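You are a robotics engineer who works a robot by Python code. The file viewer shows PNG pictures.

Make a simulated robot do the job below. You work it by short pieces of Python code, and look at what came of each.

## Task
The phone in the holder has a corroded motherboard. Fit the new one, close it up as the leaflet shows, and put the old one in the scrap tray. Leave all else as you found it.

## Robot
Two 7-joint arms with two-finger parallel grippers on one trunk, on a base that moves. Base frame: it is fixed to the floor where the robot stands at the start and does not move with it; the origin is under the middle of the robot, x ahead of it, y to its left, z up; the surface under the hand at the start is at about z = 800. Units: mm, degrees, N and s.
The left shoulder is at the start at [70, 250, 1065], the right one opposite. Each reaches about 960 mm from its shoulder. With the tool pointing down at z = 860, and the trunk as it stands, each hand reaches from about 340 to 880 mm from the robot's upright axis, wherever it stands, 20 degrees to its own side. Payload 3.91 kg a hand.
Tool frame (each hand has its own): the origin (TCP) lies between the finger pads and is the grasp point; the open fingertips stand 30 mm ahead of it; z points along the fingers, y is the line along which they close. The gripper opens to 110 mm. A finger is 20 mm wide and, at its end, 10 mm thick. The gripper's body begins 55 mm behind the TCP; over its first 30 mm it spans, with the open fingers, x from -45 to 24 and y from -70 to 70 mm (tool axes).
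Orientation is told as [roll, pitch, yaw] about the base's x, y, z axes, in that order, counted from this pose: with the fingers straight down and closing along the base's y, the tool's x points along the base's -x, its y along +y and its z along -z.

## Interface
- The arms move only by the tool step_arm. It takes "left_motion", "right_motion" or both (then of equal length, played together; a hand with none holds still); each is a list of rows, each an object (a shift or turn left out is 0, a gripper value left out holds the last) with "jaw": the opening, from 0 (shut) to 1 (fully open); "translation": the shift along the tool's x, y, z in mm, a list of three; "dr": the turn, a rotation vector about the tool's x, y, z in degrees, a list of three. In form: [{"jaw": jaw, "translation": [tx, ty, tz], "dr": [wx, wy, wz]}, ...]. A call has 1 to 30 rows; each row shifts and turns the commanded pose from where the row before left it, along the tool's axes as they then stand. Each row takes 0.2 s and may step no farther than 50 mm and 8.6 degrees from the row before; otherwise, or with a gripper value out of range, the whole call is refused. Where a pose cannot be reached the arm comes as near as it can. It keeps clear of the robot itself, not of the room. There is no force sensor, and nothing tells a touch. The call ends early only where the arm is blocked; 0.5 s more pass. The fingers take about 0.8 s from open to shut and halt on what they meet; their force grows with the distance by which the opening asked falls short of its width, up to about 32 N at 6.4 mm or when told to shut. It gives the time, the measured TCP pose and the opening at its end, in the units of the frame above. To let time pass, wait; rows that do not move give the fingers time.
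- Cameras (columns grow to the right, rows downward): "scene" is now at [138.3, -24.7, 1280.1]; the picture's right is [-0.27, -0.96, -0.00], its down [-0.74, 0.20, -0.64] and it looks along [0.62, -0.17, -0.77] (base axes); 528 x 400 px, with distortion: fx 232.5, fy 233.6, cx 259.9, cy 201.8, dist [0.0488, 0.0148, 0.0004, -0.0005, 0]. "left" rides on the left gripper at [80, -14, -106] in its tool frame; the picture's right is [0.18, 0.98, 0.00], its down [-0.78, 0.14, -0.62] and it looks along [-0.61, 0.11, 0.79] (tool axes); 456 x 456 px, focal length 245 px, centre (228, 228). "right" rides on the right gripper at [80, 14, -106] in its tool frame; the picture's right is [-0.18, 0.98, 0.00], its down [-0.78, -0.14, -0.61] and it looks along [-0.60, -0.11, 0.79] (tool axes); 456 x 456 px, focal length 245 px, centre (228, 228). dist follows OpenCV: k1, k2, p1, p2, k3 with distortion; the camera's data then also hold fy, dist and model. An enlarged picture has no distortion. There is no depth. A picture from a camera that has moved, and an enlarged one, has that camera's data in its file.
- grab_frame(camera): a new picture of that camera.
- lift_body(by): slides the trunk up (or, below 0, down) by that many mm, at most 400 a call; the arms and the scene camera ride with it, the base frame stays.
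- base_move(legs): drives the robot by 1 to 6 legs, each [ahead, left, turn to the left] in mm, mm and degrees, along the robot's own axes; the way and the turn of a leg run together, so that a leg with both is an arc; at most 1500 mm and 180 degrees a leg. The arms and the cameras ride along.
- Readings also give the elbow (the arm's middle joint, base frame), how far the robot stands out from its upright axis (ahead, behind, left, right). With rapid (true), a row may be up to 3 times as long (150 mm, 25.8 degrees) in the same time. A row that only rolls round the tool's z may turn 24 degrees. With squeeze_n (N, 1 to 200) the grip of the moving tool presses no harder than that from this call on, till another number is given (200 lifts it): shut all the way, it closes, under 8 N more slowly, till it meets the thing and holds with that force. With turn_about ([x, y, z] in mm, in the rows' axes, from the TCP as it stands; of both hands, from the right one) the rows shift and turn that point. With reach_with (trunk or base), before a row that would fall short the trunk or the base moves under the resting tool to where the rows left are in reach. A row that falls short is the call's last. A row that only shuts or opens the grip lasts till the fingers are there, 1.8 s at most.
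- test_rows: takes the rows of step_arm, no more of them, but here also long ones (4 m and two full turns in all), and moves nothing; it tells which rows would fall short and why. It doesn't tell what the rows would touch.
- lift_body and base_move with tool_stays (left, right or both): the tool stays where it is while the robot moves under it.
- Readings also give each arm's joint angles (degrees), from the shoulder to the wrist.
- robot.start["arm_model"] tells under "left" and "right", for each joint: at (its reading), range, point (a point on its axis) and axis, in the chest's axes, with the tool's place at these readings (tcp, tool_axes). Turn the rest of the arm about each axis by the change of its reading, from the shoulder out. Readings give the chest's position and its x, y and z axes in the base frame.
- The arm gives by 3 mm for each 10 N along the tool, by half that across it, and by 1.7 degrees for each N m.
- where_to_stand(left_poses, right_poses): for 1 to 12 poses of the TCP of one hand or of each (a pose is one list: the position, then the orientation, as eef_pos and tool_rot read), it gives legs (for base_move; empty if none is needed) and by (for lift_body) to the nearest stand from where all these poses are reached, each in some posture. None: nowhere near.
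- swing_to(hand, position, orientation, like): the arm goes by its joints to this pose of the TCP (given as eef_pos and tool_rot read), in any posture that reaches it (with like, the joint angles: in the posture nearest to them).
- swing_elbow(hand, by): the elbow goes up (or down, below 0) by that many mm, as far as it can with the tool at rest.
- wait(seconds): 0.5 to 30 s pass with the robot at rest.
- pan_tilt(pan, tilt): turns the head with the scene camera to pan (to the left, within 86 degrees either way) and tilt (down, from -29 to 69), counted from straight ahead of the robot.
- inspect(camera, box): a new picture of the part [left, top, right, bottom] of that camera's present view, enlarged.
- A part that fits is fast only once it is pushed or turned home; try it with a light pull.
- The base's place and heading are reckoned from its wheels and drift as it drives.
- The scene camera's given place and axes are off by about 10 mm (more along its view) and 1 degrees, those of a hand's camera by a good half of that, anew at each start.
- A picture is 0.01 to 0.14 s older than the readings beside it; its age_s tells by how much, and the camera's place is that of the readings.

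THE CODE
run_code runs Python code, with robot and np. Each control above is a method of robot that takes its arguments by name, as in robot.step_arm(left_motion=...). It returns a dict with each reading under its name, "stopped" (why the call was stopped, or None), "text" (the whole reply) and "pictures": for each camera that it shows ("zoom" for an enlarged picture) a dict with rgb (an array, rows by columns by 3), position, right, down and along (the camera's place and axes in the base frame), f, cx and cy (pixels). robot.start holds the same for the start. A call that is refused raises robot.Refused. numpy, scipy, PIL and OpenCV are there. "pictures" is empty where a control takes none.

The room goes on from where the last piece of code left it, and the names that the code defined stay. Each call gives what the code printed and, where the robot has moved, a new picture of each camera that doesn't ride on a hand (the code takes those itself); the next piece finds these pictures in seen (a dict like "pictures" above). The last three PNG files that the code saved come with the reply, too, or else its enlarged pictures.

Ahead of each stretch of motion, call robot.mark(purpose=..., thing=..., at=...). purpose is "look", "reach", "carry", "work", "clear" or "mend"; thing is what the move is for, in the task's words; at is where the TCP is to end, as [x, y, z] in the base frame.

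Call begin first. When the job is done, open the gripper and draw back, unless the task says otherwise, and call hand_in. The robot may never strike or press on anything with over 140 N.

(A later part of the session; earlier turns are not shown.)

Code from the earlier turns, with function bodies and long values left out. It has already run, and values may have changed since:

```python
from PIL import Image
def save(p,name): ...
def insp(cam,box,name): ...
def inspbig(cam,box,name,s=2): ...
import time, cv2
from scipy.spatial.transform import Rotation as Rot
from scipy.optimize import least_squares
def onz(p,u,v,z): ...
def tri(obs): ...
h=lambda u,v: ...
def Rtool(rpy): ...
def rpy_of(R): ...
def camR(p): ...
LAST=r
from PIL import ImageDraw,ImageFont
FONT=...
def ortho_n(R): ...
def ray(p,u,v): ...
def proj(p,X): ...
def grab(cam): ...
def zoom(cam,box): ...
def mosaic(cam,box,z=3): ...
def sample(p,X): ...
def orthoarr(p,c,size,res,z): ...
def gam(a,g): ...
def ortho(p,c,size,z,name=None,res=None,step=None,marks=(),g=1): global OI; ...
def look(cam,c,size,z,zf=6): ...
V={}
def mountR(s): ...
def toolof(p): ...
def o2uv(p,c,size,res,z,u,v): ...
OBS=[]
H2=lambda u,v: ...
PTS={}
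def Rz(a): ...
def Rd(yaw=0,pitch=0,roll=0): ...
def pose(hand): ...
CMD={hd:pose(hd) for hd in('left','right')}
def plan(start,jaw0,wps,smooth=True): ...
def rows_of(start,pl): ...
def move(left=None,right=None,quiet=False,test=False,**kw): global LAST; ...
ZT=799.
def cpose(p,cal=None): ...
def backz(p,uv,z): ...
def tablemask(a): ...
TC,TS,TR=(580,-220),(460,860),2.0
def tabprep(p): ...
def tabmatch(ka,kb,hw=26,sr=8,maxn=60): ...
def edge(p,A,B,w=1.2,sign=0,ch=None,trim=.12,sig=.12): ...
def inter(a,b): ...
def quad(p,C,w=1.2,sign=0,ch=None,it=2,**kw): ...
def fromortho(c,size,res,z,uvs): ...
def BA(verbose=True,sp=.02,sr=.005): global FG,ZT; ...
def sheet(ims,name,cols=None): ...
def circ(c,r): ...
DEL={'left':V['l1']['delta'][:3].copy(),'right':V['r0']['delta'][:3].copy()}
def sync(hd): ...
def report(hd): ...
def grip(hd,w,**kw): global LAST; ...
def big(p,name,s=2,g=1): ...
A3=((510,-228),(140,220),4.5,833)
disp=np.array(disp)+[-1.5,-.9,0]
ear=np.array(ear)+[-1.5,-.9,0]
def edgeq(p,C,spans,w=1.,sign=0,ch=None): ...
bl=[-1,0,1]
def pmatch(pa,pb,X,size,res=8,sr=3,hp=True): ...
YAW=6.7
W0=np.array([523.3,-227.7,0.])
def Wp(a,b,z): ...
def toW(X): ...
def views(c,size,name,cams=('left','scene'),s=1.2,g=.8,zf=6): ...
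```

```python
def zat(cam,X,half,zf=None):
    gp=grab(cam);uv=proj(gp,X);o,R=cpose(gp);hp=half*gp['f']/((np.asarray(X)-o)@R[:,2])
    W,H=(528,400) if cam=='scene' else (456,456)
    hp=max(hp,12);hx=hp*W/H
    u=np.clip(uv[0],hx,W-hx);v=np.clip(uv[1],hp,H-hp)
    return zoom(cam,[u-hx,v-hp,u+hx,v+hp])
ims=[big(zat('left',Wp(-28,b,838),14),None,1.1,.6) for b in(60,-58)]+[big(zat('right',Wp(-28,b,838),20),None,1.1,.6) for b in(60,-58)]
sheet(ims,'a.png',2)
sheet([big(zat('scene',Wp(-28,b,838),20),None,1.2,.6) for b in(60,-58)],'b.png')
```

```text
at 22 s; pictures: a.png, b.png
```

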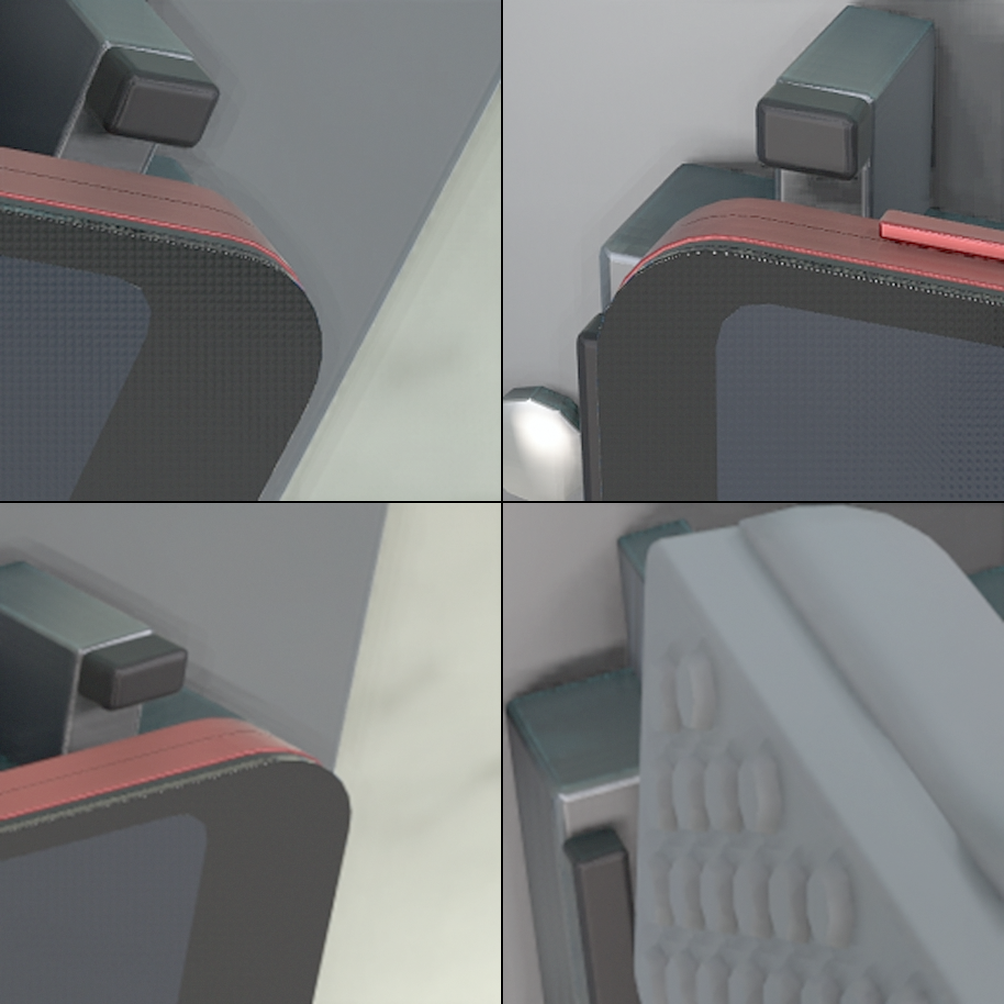

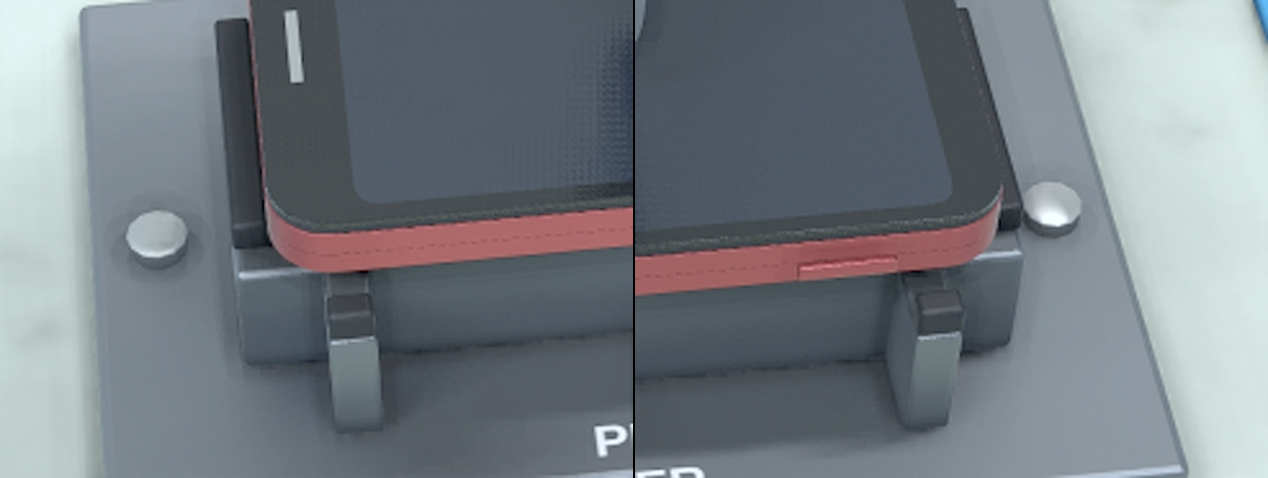

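```python
REFT={k:tabprep(V[k]) for k in('s0','l3','l0','r0')}
def tabcorr(p,ref='s0',hw=20,sr=8,near=None,rad=170):
    ga,ma=REFT[ref];gb,mb=tabprep(p);m=cv2.erode(ma&mb,np.ones((2*hw-9,2*hw-9)));out=[]
    for i in range(hw+sr,m.shape[0]-hw-sr,16):
        for j in range(hw+sr,m.shape[1]-hw-sr,16):
            if not m[i,j]: continue
            X=np.array([TC[0]+TS[0]/2-(i+.5)/TR,TC[1]+TS[1]/2-(j+.5)/TR,ZT])
            if near is not None and np.linalg.norm((X-near)[:2])>rad: continue
            t=ga[i-hw:i+hw+1,j-hw:j+hw+1]
            if t.std()<0.004: continue
            c=cv2.matchTemplate(gb[i-hw-sr:i+hw+sr+1,j-hw-sr:j+hw+sr+1],t,cv2.TM_CCOEFF_NORMED)
            a,b=np.unravel_index(c.argmax(),c.shape)
            if c.max()<.88 or min(a,b)==0 or max(a,b)==2*sr: continue
            w=c[a-1:a+2,b-1:b+2];g=np.array([w[2,1]-w[0,1],w[1,2]-w[1,0]])/2
            Hs=np.array([[w[2,1]+w[0,1]-2*w[1,1],(w[2,2]+w[0,0]-w[0,2]-w[2,0])/4],[0,w[1,2]+w[1,0]-2*w[1,1]]]);Hs[1,0]=Hs[0,1]
            if np.linalg.eigvalsh(-Hs)[0]<.012: continue
            dd=np.array([a-sr,b-sr])-np.linalg.solve(Hs,g)
            out.append((X,proj(p,X-np.array([*dd,0])/TR),.25))
    return out
PATCH=[('l3',PTS['txtA'].copy(),(9,20)),('l3',PTS['txtB'].copy(),(9,20))]
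def loc(p,near=None,verbose=True,table=True,extra=()):
    p['delta']=np.zeros(6);C=list(extra)
    if table: C+=tabcorr(p,'s0',near=near)
    nt=len(C)
    for k,X,sz in PATCH:
        uv=proj(p,X)
        if not(0<uv[0]<p['rgb'].shape[1] and 0<uv[1]<p['rgb'].shape[0]): continue
        Y,c=pmatch(V[k],p,X,sz)
        if c>.85: C.append((X,proj(p,Y),.05))
    X=np.array([c[0] for c in C]);uv=np.array([c[1] for c in C]);sg=np.array([c[2] for c in C])
    def f(d):
        p['delta']=d
        return np.concatenate([d/[1.2,1.2,1.2,.06,.06,.06],((backz(p,uv,X[:,2:])-X)[:,:2]/sg[:,None]).ravel()])
    s=least_squares(f,np.zeros(6),loss='soft_l1');r=f(s.x);sd=np.sqrt(np.diag(np.linalg.inv(s.jac.T@s.jac)))
    if verbose: print('loc',p['cam'],s.x,'sd',sd[:3],'n',nt,len(C)-nt,'rms %.2f'%r[6:].std())
    return s.x
def truetool(p):
    o,R=toolof(p);d=p.get('delta',np.zeros(6));c=np.array(p['position']);Q=Rot.from_rotvec(np.radians(d[3:])).as_matrix()
    return c+d[:3]+Q@(o-c),Q@R
V['l5']=mosaic('left',[0,0,456,300],4)
for k in('l4','l5'):
    loc(V[k]);o,R=truetool(V[k]);print(k,toW(o),rpy_of(R))
DISP=np.array([PTS['disp%d'%i] for i in range(4)])
for k,dz in(('l3',0),('l4',0),('l5',8)):
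    C,e,s=edgeq(V[k],DISP+[0,0,dz],[(.75,.95),(.1,.9),(.05,.95),(.1,.9)],1.5,0,bl);print(k,toW(C).round(2).tolist(),e,s)
sync('right')
RH=Rd(yaw=90,roll=55);print(RH)
move(right=[dict(p=Wp(0,-130,930),R=RH,jaw=80),dict(p=Wp(0,-45,846))],test=True)
```

```text
loc left [ 0.41  0.19  1.35  0.03 -0.02 -0.01] sd [0.14 0.18 0.21] n 16 2 rms 0.28
l4 [  0.32  -0.55 877.64] [-0.09  0.06  6.93]
loc left [-0.53  0.6   0.67 -0.03 -0.03  0.01] sd [0.14 0.17 0.17] n 34 2 rms 0.49
l5 [  0.43  -0.58 886.23] [0.1  0.12 6.95]
l3 [[26.97, 55.45, 833.77], [26.7, -58.51, 834.77], [-26.99, -58.68, 834.26], [-26.91, 55.42, 833.7]] [np.float64(0.02), np.float64(0.01), np.float64(0.0), np.float64(0.01)] [15, 21, 21, 18]
l4 [[27.1, 55.4, 833.77], [26.57, -58.44, 834.77], [-27.01, -58.65, 834.26], [-26.92, 55.39, 833.7]] [np.float64(0.01), np.float64(0.01), np.float64(0.0), np.float64(0.03)] [13, 18, 20, 13]
l5 [[27.77, 55.86, 841.77], [26.99, -58.49, 842.77], [-26.76, -58.61, 842.27], [-26.63, 55.91, 841.7]] [np.float64(0.04), np.float64(0.02), np.float64(0.02), np.float64(0.02)] [11, 17, 20, 13]
[[ 0.07 -0.99 -0.1 ]
 [-0.57 -0.12  0.81]
 [-0.82  0.   -0.57]]
right hand would fall short: row 11, 12, 13, 14, 15, 16, 17 (row 11: joint 7 at its end (1 is at the shoulder); short by 4.0 mm and 3.0 degrees; another posture of the arm reaches the last pose; with reach_with the robot looks for a place from which the rows are in reach) 21
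at 22 s; pictures: scene, 232_zoom.png, 233_zoom.png, 234_zoom.png
```

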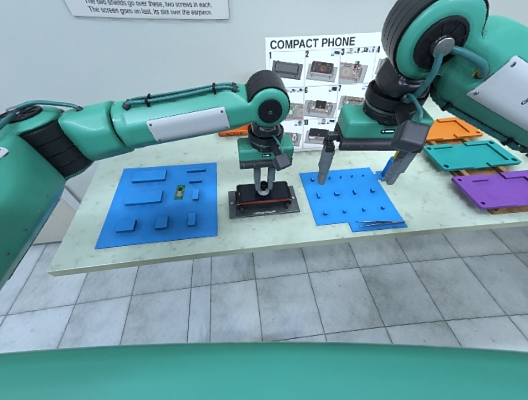

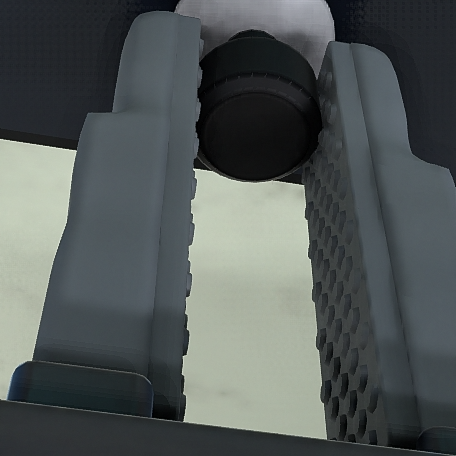

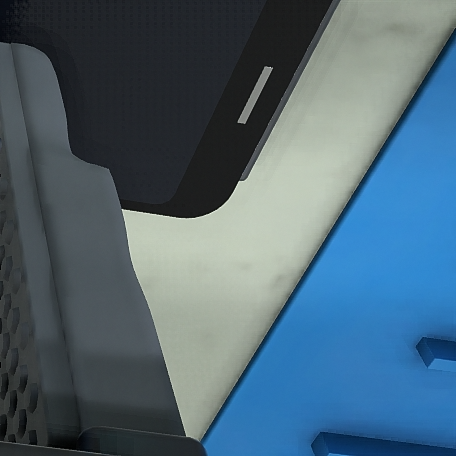

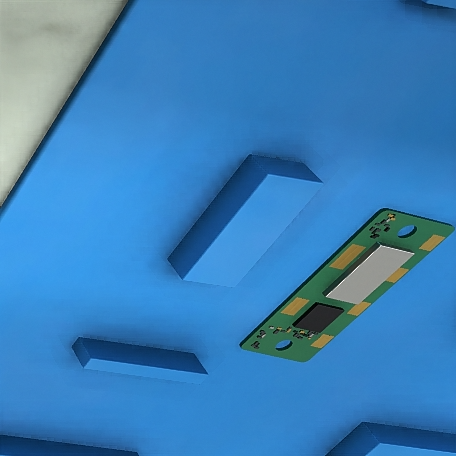

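```python
def nopic(): Image.new('RGB',(8,8)).save('z.png')
AM=robot.start['arm_model']
def fk(hd,q):
    m=AM[hd];R=np.eye(3);t=np.zeros(3);pts=[]
    for i in range(7):
        ax=np.array(m['axis'][i]);pt=np.array(m['point'][i]);pts.append(R@pt+t)
        Q=Rot.from_rotvec(ax/np.linalg.norm(ax)*np.radians(q[i]-m['at'][i])).as_matrix()
        t=t+R@(pt-Q@pt);R=R@Q
    C=np.array(LAST['chest axes']).T;c=np.array(LAST['chest position'])
    return c+C@(R@m['tcp']+t),C@R@np.array(m['tool_axes']).T,np.array([c+C@p for p in pts])
def ik(hd,p,R,q0=None):
    q0=np.array(LAST[hd+'_joint angles'] if q0 is None else q0,float);lim=np.array(AM[hd]['range'])
    def f(q):
        a,B,_=fk(hd,q);return np.concatenate([a-p,Rot.from_matrix(ortho_n(B)@R.T).as_rotvec(degrees=True)*3,(q-q0)*.01])
    s=least_squares(f,np.clip(q0,lim[:,0]+.1,lim[:,1]-.1),bounds=(lim[:,0],lim[:,1]));return s.x,np.linalg.norm(f(s.x)[:6])
print(fk('right',LAST['right_joint angles'])[0],LAST['right_eef_pos'])
RH=Rd(yaw=-90,roll=65)
q,e=ik('right',Wp(0,-45,843.2),RH);print(q,e,fk('right',q)[2])
o,R=truetool(V['r0']);CMD['right']=(o,R);print(o,rpy_of(R))
o,R=truetool(V['l5']);CMD['left']=(o,R)
move(right=[dict(p=Wp(0,-105,895),R=RH,jaw=80),dict(p=Wp(0,-45,843.2))],test=True)
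nopic()
```

```text
[ 425.4  -387.49 1003.84] [429.3, -389.0, 1002.7]
[ 46.42  42.29 -53.3  105.13 -67.74  58.43 -57.7 ] 0.0027937902223076376 [[  69.   -375.99 1065.07]
 [  68.79 -451.59 1065.1 ]
 [ 132.77 -532.52 1003.92]
 [ 298.29 -709.64  862.34]
 [ 388.32 -631.17  875.43]
 [ 548.66 -443.38  923.57]
 [ 542.81 -393.88  900.32]]
[ 428.87 -387.03 1003.39] [-0.04  0.05 -0.19]
every row is in reach 19
at 22 s; pictures: scene, z.png
```

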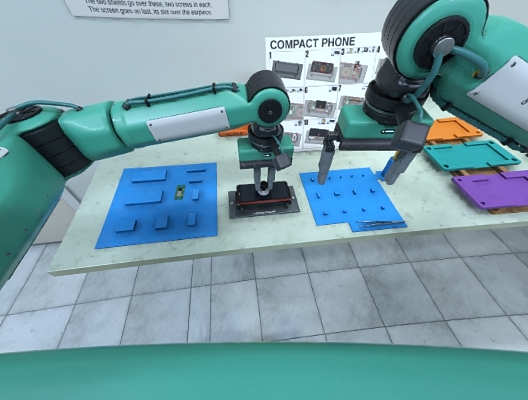

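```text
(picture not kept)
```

```python
robot.mark(purpose="mend",thing="phone frame: seat it again and reach to hold it down",at=Wp(0,-45,843).tolist())
move(left=[dict(p=Wp(.3,-.55,877.0),v=6),dict(t=1.2)],right=[dict(p=Wp(0,-100,880),R=RH,jaw=80)])
print(LAST['right_elbow'])
V['r1']=mosaic('right',[0,0,456,300],4)
loc(V['r1']);o,R=truetool(V['r1']);print(toW(o),rpy_of(R),rpy_of(RH))
big(V['r1'],'a.png',.55)
views(Wp(0,0,840),(70,140,20),'b.png')
```

```text
left at [ 524.28 -228.07  876.97] rpy [0.02 0.05 7.04] err [ 0.62  0.14 -0.03] [-0.07 -0.07  0.09] | read-cam [-2.43 -0.87  0.17] w 18.5 q [83, 16, -81, 100, 84, -98, 90]
right at [ 534.39 -327.79  880.23] rpy [ -0.15  64.84 -83.39] err [-0.58 -0.78  0.23] [-0.16  0.05  0.05] | read-cam [ 0.57 -0.3  -0.36] w 79.6 q [57, 52, -63, 106, -54, 56, -64]
[290.7, -760.5, 932.1]
loc right [ 0.43 -0.85 -0.95  0.04 -0.05 -0.  ] sd [0.12 0.06 0.11] n 164 0 rms 0.35
[   0.18 -101.07  880.13] [ -0.02  64.88 -83.27] [  0.   65.  -83.3]
at 26 s; pictures: scene, a.png, b.png
```

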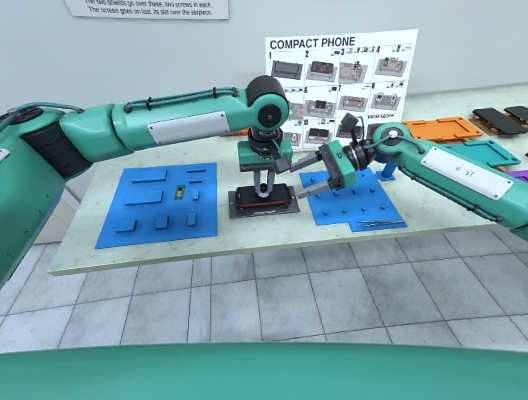

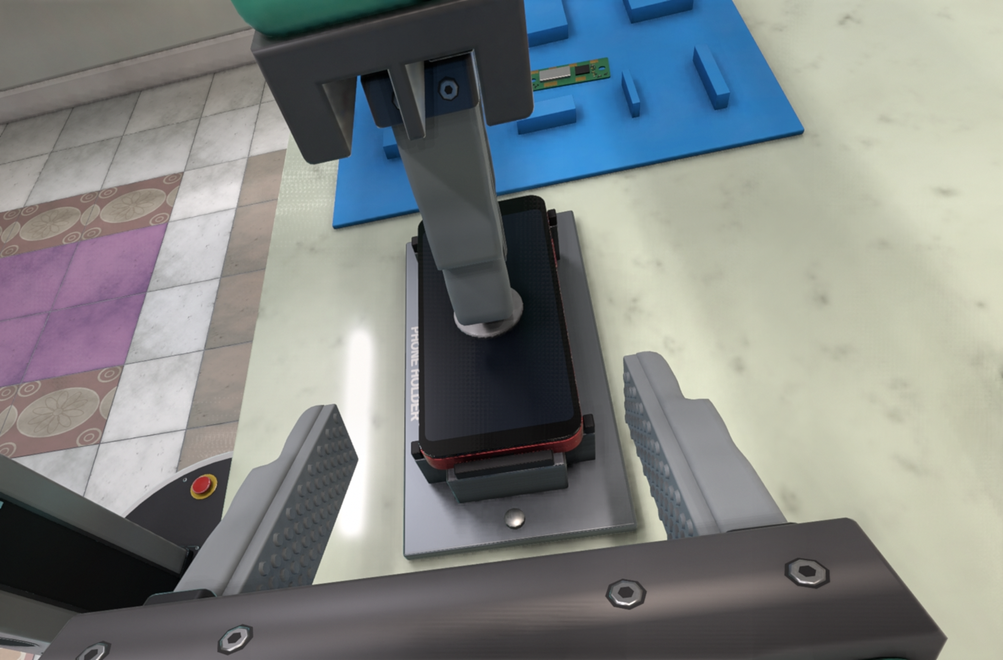

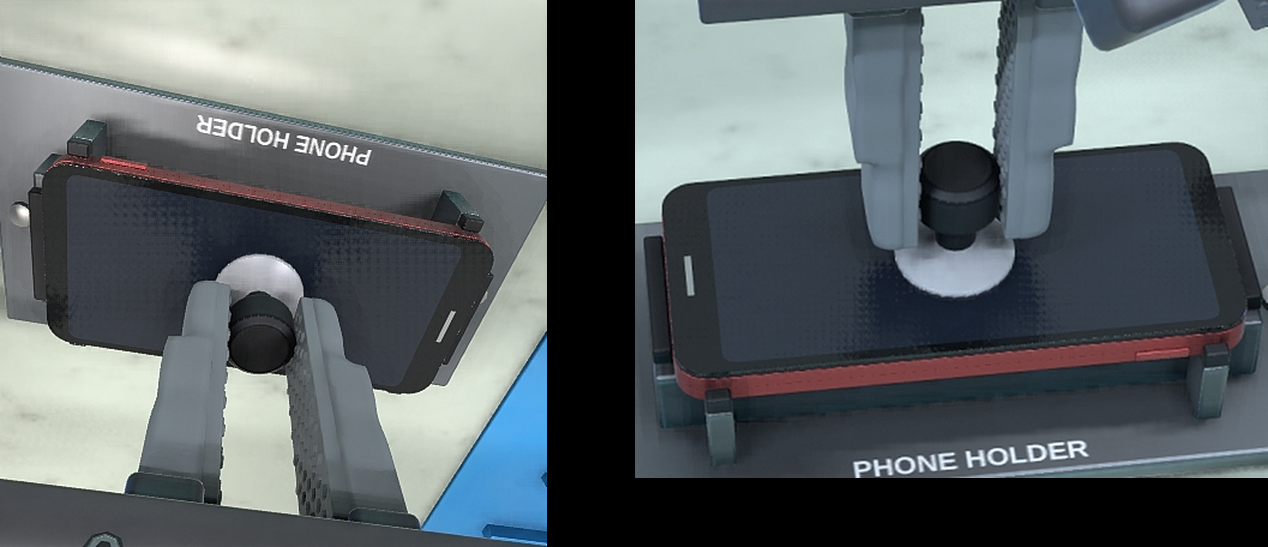

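```python
CMD['right']=truetool(V['r1'])
robot.mark(purpose="reach",thing="phone frame",at=Wp(0,-45,843).tolist())
move(right=[dict(p=Wp(0,-60,858),R=RH,v=70),dict(p=Wp(0,-45,843.5),jaw=72,v=40)])
grip('right',0,squeeze_n=16)
views(Wp(0,-15,840),(80,120,20),'a.png',cams=('left','right','scene'),s=1)
```

```text
right at [ 526.8  -271.58  842.99] rpy [ -0.72  65.49 -83.76] err [-1.75  0.81 -0.51] [0.46 0.36 0.19] | read-cam [ 1.16 -0.31  0.07] w 69.9 q [56, 46, -67, 106, -59, 50, -62]
right at [ 526.12 -271.52  842.72] rpy [  0.59  65.28 -82.72] err [-2.43  0.87 -0.78] [ 0.31 -0.21  0.04] | read-cam [ 2.04 -0.77 -0.06] w 58.9 q [56, 47, -67, 106, -59, 50, -62]
at 29 s; pictures: scene, a.png
```

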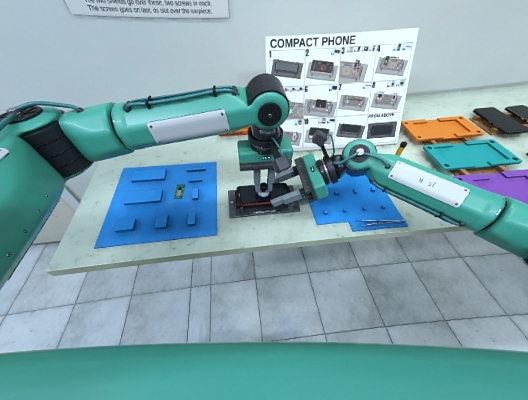

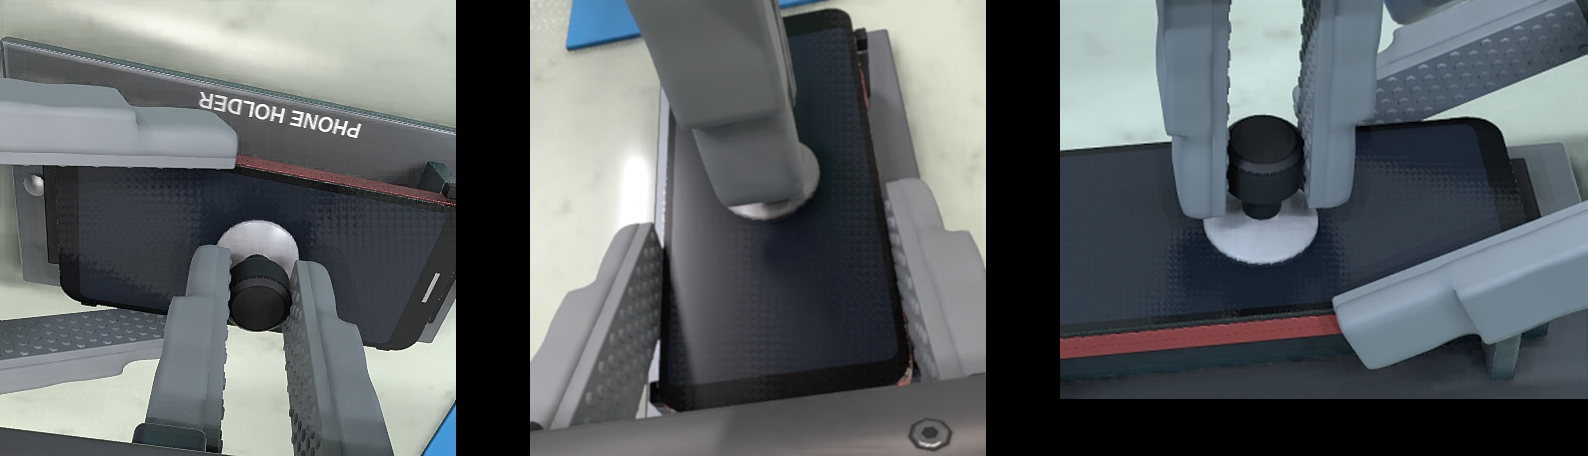

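```python
robot.mark(purpose="work",thing="screen",at=Wp(0,0,886).tolist())
move(left=[dict(p=Wp(.3,-.55,886),v=7)],right=[dict(p=Wp(0,-45,841.5),t=.6)])
views(Wp(0,0,840),(70,140,20),'a.png')
```

```text
left at [ 523.11 -229.54  881.5 ] rpy [0.5  0.27 6.97] err [-0.55 -1.33 -4.5 ] [0.38 0.2  0.01] | read-cam [0.54 0.8  0.94] w 18.5 q [84, 15, -81, 99, 85, -99, 90]
right at [ 527.87 -271.69  844.04] rpy [  0.57  65.84 -82.75] err [-0.68  0.7   2.54] [ 0.86 -0.13  0.03] | read-cam [ 0.89 -0.5  -0.18] w 58.9 q [56, 46, -67, 106, -59, 50, -62]
at 31 s; pictures: scene, a.png
```

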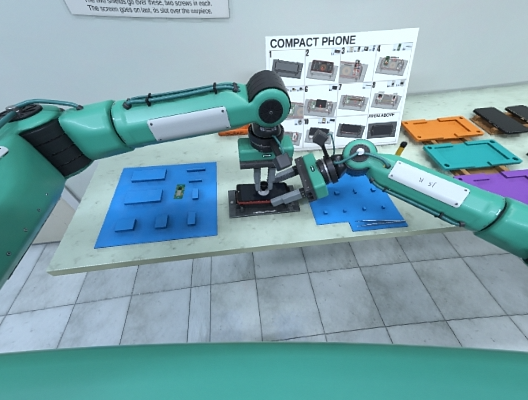

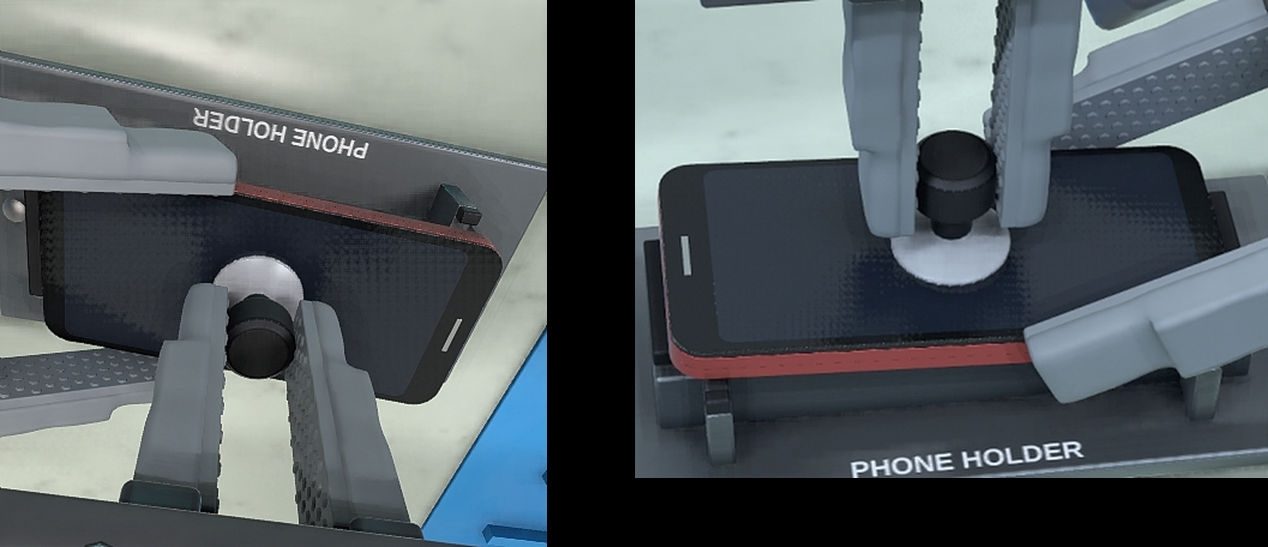

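```python
move(left=[dict(p=Wp(.3,-.55,887.5),t=.8)],right=[dict(p=Wp(0,-45,838),t=.8)],squeeze_n=30)
views(Wp(0,0,840),(70,140,20),'a.png')
```

```text
left at [ 523.25 -229.63  882.16] rpy [0.31 0.12 6.91] err [-0.41 -1.42 -5.34] [ 0.21  0.03 -0.04] | read-cam [0.   0.5  0.68] w 18.5 q [84, 15, -81, 100, 85, -99, 90]
right at [ 527.85 -271.63  843.9 ] rpy [  0.68  65.99 -82.77] err [-0.7   0.77  5.9 ] [ 1.02 -0.16 -0.09] | read-cam [ 0.61 -0.67  0.06] w 59.1 q [56, 46, -67, 106, -59, 50, -62]
at 32 s; pictures: scene, a.png
```

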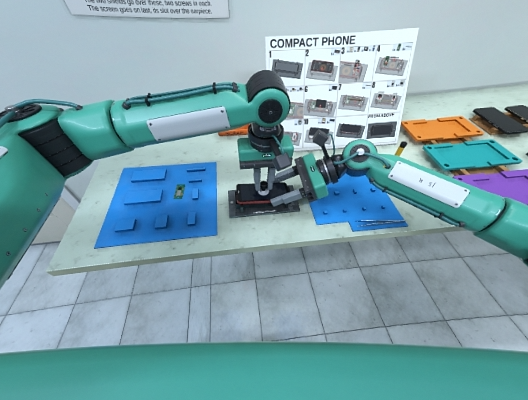

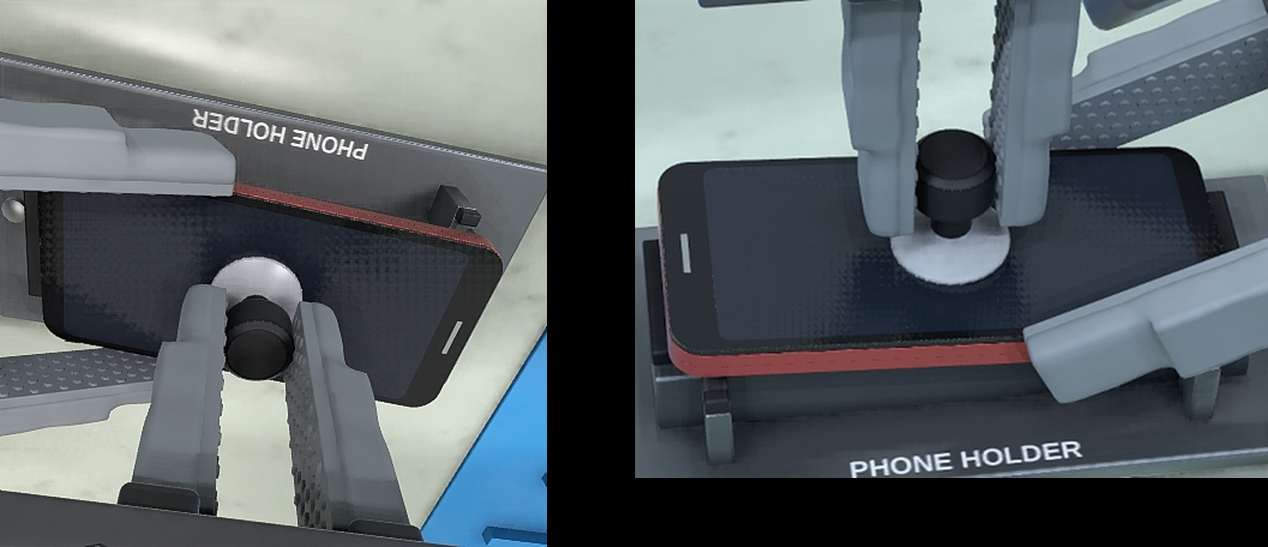

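```python
move(left=[dict(p=Wp(.3,-.55,891),t=1.0)],right=[dict(p=Wp(0,-45,836.5),t=1.0)])
views(Wp(0,0,840),(70,140,20),'a.png')
```

```text
left at [ 522.33 -230.1   883.1 ] rpy [0.33 0.09 7.05] err [-1.33 -1.89 -7.9 ] [0.23 0.   0.1 ] | read-cam [0.72 0.16 0.84] w 18.5 q [84, 15, -80, 100, 85, -99, 91]
right at [ 527.12 -271.89  843.58] rpy [  0.38  66.22 -82.83] err [-1.43  0.51  7.08] [ 1.23 -0.01  0.12] | read-cam [ 1.14 -0.01  0.79] w 59.1 q [56, 46, -66, 106, -58, 50, -63]
at 33 s; pictures: scene, a.png
```

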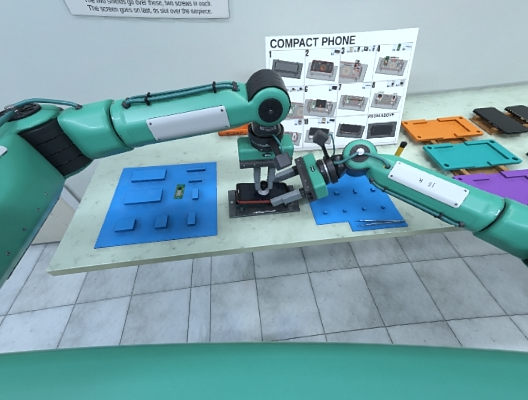

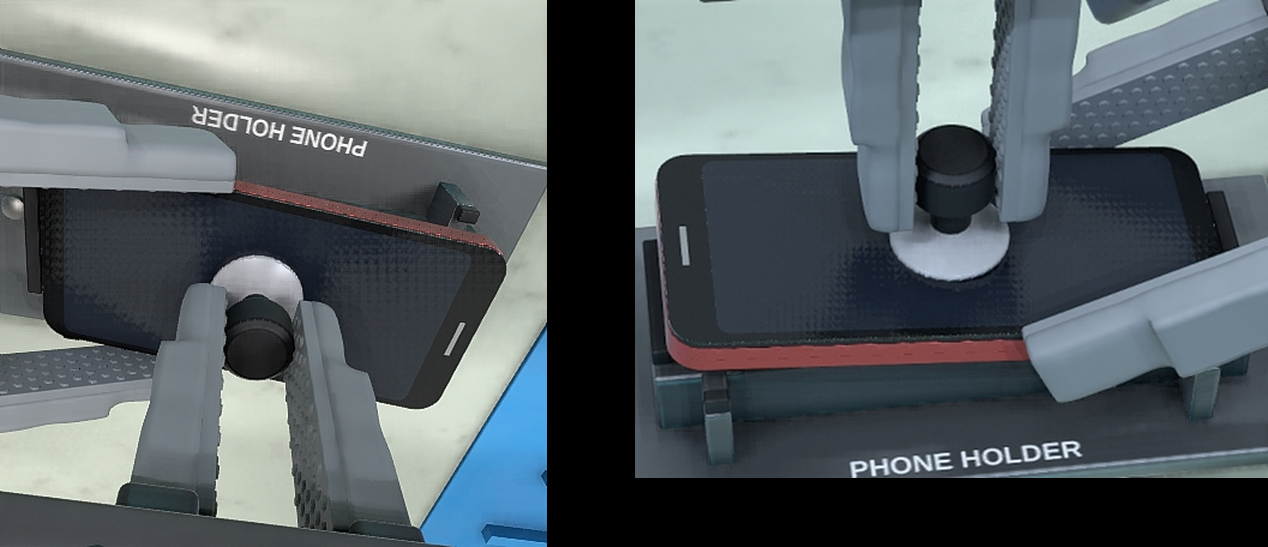

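```python
def worthoarr(p,c,size,res,z):
    nx=int(size[0]*res);ny=int(size[1]*res)
    xs=c[0]+size[0]/2-(np.arange(nx)+.5)/res;ys=c[1]+size[1]/2-(np.arange(ny)+.5)/res
    X=np.stack(np.broadcast_arrays(xs[:,None],ys[None,:],np.full((1,1),float(z))),-1)@Rz(YAW).T+W0
    return sample(p,X)
def deco(arr,c,size,res,name,step,marks,g):
    im=Image.fromarray(gam(arr,g));d=ImageDraw.Draw(im,'RGBA')
    step=step or (20 if size[1]>170 else 10 if size[1]>70 else 5 if size[1]>25 else 2 if size[1]>9 else 1)
    U=lambda y:(c[1]+size[1]/2-y)*res-.5;Vv=lambda x:(c[0]+size[0]/2-x)*res-.5
    xs=np.arange(np.ceil((c[0]-size[0]/2)/step)*step,c[0]+size[0]/2,step);ys=np.arange(np.ceil((c[1]-size[1]/2)/step)*step,c[1]+size[1]/2,step)
    for x in xs:
        d.text((2,Vv(x)-7),'%g'%x,fill=(255,255,0,255),font=FONT,stroke_width=1,stroke_fill=(0,0,0))
        for y in ys:
            d.line([U(y)-2,Vv(x),U(y)+2,Vv(x)],fill=(255,0,255,220));d.line([U(y),Vv(x)-2,U(y),Vv(x)+2],fill=(255,0,255,220))
    for y in ys: d.text((U(y)-9,2),'%g'%y,fill=(255,255,0,255),font=FONT,stroke_width=1,stroke_fill=(0,0,0))
    for m in marks:
        m=np.array(m,float)
        if m.ndim==1: d.ellipse([U(m[1])-3,Vv(m[0])-3,U(m[1])+3,Vv(m[0])+3],outline=(255,0,0,255))
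        else: d.line([(U(q[1]),Vv(q[0])) for q in m],fill=(255,0,0,255))
    if name: im.save(name)
    return im
def wo(p,c,size,z,name=None,res=None,step=None,marks=(),g=.8):
    "top-down view in the phone's axes"
    res=res or min(1100/size[1],850/size[0])
    return deco(worthoarr(p,c,size,res,z),c,size,res,name,step,marks,g)
def wside(p,axis,val,c,size,name=None,res=None,step=None,marks=(),g=.8):
    "vertical plane: axis 'x': plane x=val, c=(z,y); axis 'y': plane y=val, c=(z,x)"
    res=res or min(1100/size[1],850/size[0]);nx=int(size[0]*res);ny=int(size[1]*res)
    zs=c[0]+size[0]/2-(np.arange(nx)+.5)/res;ys=c[1]+size[1]/2-(np.arange(ny)+.5)/res
    z_,y_,v_=np.broadcast_arrays(zs[:,None],ys[None,:],np.full((1,1),float(val)))
    X=np.stack([v_,y_,z_] if axis=='x' else [y_,v_,z_],-1)@Rz(YAW).T+W0
    return deco(sample(p,X),c,size,res,name,step,marks,g)
ims=[wo(V['l4'],(-29,b),(10,14),834,res=30,g=.55) for b in(30,-46)]+[wo(V['l4'],(28,b),(10,14),834,res=30,g=.55) for b in(48,-48)]+[wo(V['r1'],(a,-40),(10,14),834,res=30,g=.55) for a in(-29,28)]
sheet(ims,'a.png',2)
sheet([wside(V[k],'x',-30,(828,-45),(16,36),res=16,g=.6) for k in('s0','l4')],'b.png')
```

```text
at 33 s; pictures: a.png, b.png
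```

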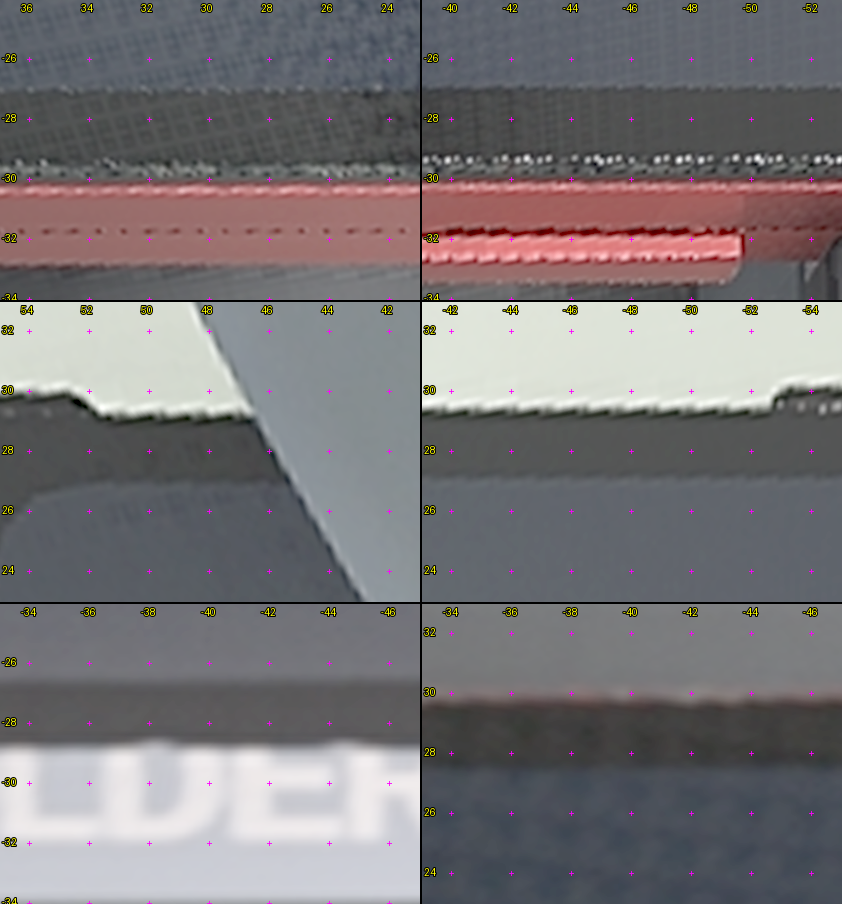

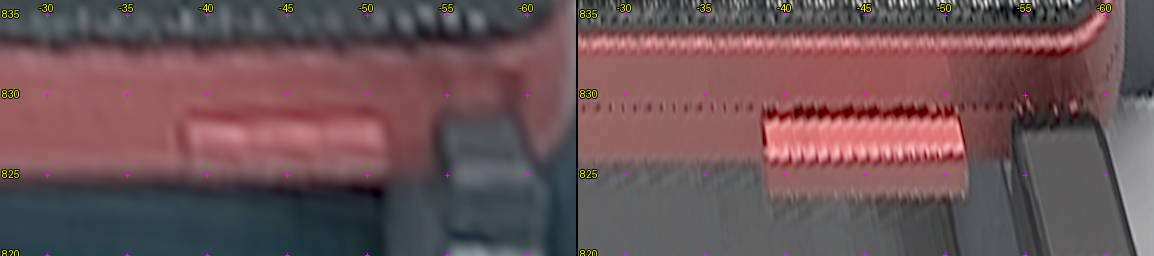

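```python
move(left=[dict(p=Wp(.3,-.55,894.5),t=1.0)],right=[dict(p=Wp(0,-45,834.5),t=1.0)])
views(Wp(0,0,840),(70,140,20),'a.png')
```

```text
left at [ 521.86 -228.19  893.5 ] rpy [0.1  0.05 7.07] err [-1.8   0.02 -1.  ] [ 0.   -0.07  0.12] | read-cam [ 1.59 -0.95  0.94] w 18.5 q [84, 15, -80, 99, 86, -99, 90]
right at [ 526.19 -271.59  842.9 ] rpy [  1.41  65.6  -81.95] err [-2.36  0.8   8.4 ] [ 0.67 -0.51  0.07] | read-cam [1.66 0.6  0.66] w 59.1 q [56, 46, -67, 106, -59, 50, -63]
at 35 s; pictures: scene, a.png
```

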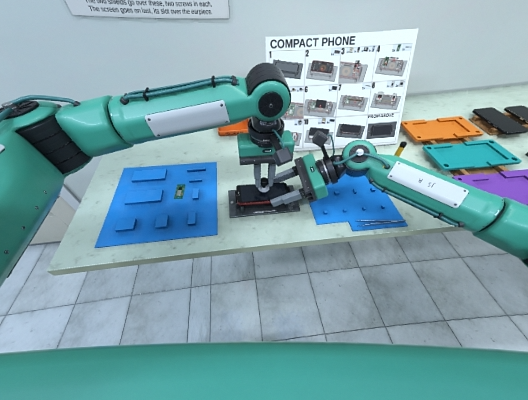

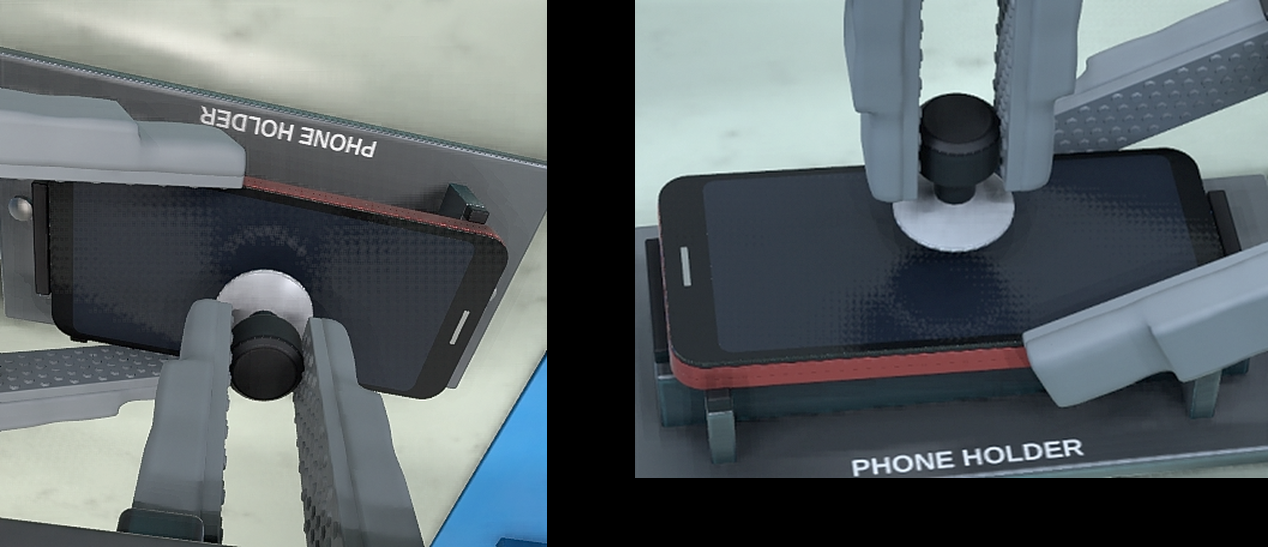

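```python
robot.mark(purpose="mend",thing="phone frame",at=Wp(0,-45,843.5).tolist())
move(right=[dict(p=Wp(0,-45,843.2),t=.8)])
V['l6']=mosaic('left',[0,0,456,300],4)
loc(V['l6']);o,R=truetool(V['l6']);print(toW(o),rpy_of(R))
V['s6']=mosaic('scene',[170,130,360,250],6);loc(V['s6'])
sheet([wo(V['l6'],(0,0),(80,150),835,res=7),wo(V['s6'],(0,0),(80,150),835,res=7)],'a.png',1)
```

```text
right at [ 527.23 -271.39  842.62] rpy [  0.58  65.28 -82.85] err [-1.32  1.   -0.58] [ 0.3  -0.21 -0.07] | read-cam [ 1.83 -0.7   0.75] w 59.1 q [56, 47, -67, 106, -59, 50, -62]
loc left [ 0.14  1.3   0.51  0.03 -0.04  0.04] sd [0.13 0.18 0.16] n 33 2 rms 0.49
[  0.79  -1.26 894.54] [0.09 0.14 6.95]
loc scene [ 0.04  0.4  -0.07  0.01 -0.03  0.02] sd [0.12 0.21 0.31] n 169 2 rms 0.40
at 37 s; pictures: scene, a.png
```

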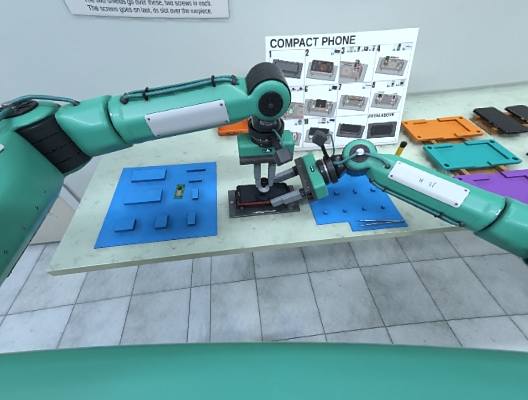

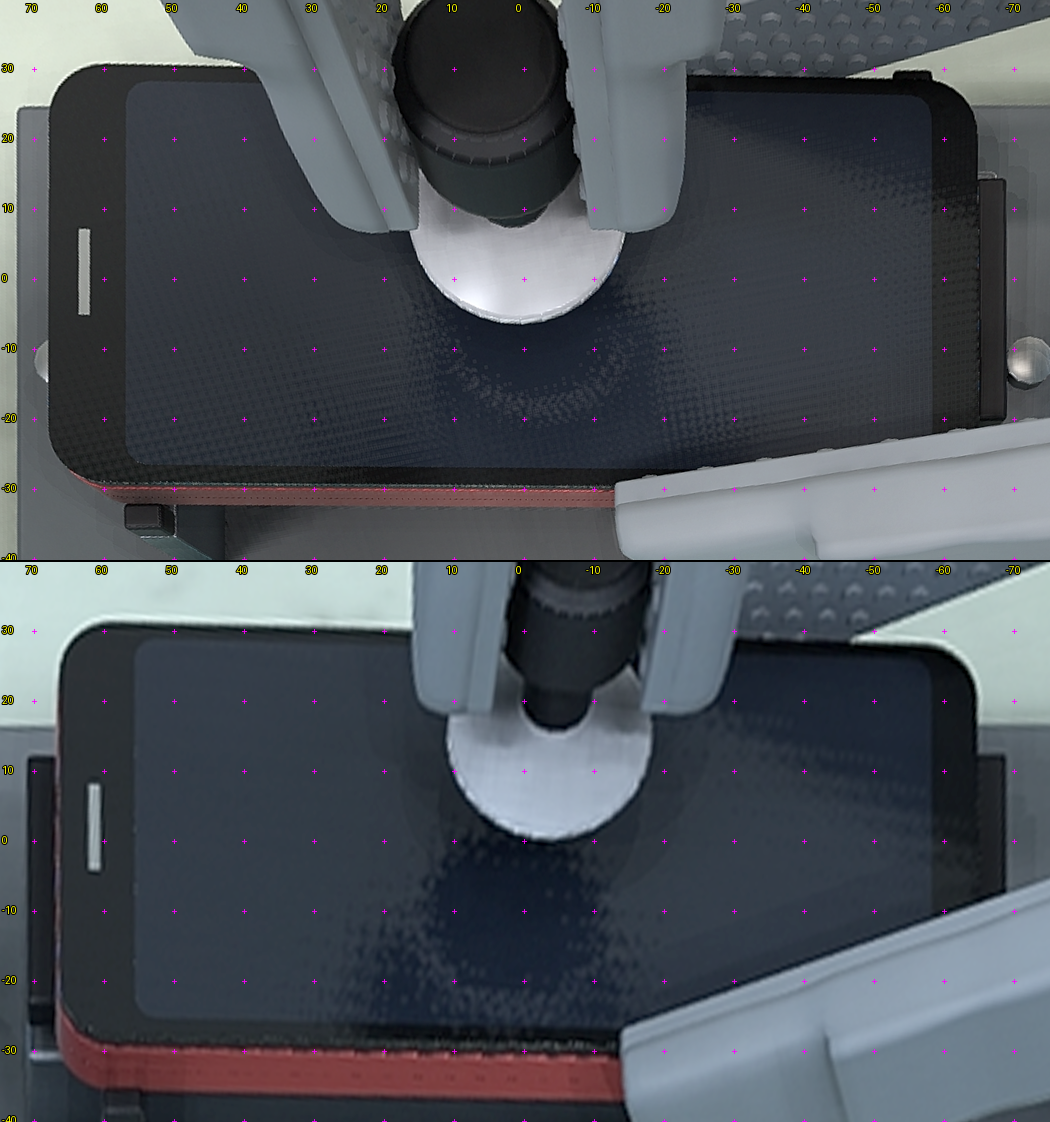

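```python
move(right=[dict(p=Wp(.5,-46.5,843.2),R=Rz(-.3)@RH,t=.6),dict(p=Wp(.5,-46.5,842),t=.4)])
views(Wp(0,0,840),(70,140,20),'a.png')
```

```text
right at [ 527.92 -272.91  843.08] rpy [  0.76  65.26 -82.71] err [-1.31  0.92  1.08] [ 0.29 -0.29  0.2 ] | read-cam [-0.46 -1.09 -0.41] w 59.1 q [56, 47, -67, 106, -59, 50, -62]
at 38 s; pictures: scene, a.png
```

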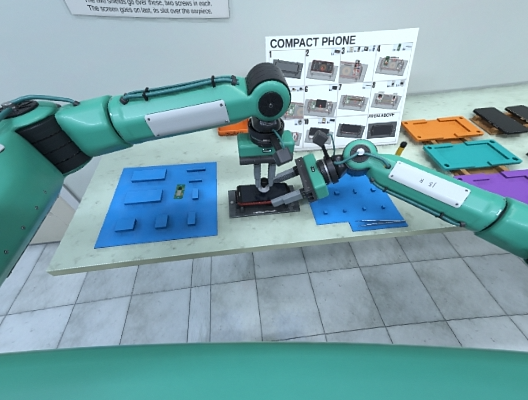

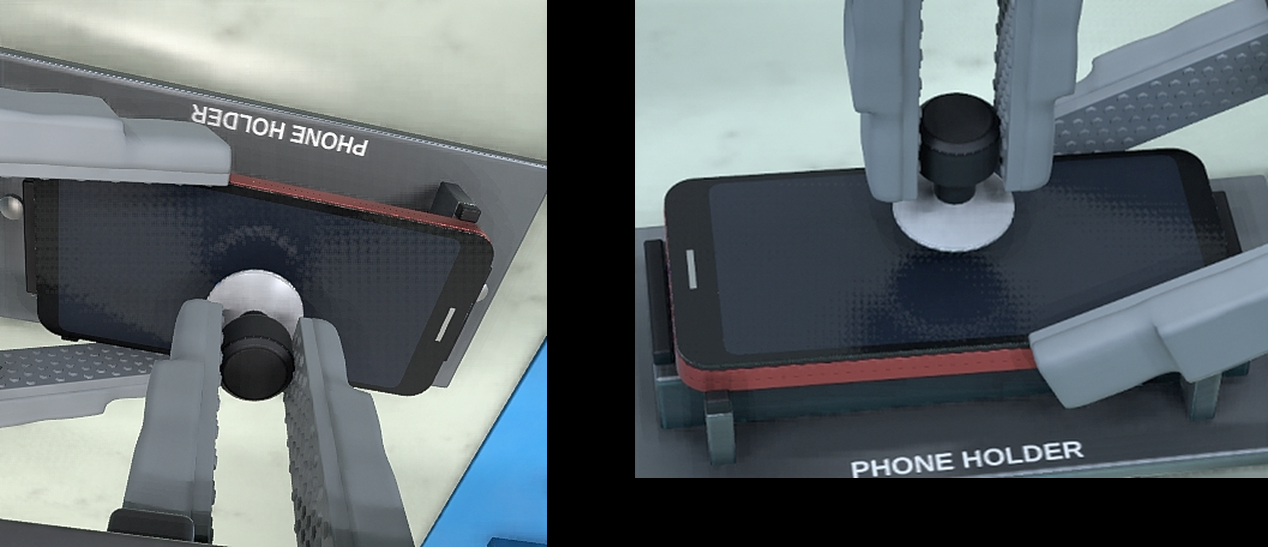

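```python
p=zoom('scene',[225,105,345,195]);big(p,'a.png')
sheet([wo(V['l3'],(0,-50),(80,40),828.5,res=10,g=.6),wo(V['r1'],(0,-50),(80,40),828.5,res=10,g=.6),wo(V['l3'],(0,50),(80,40),828.5,res=10,g=.6)],'b.png')
```

```text
at 38 s; pictures: a.png, b.png
```

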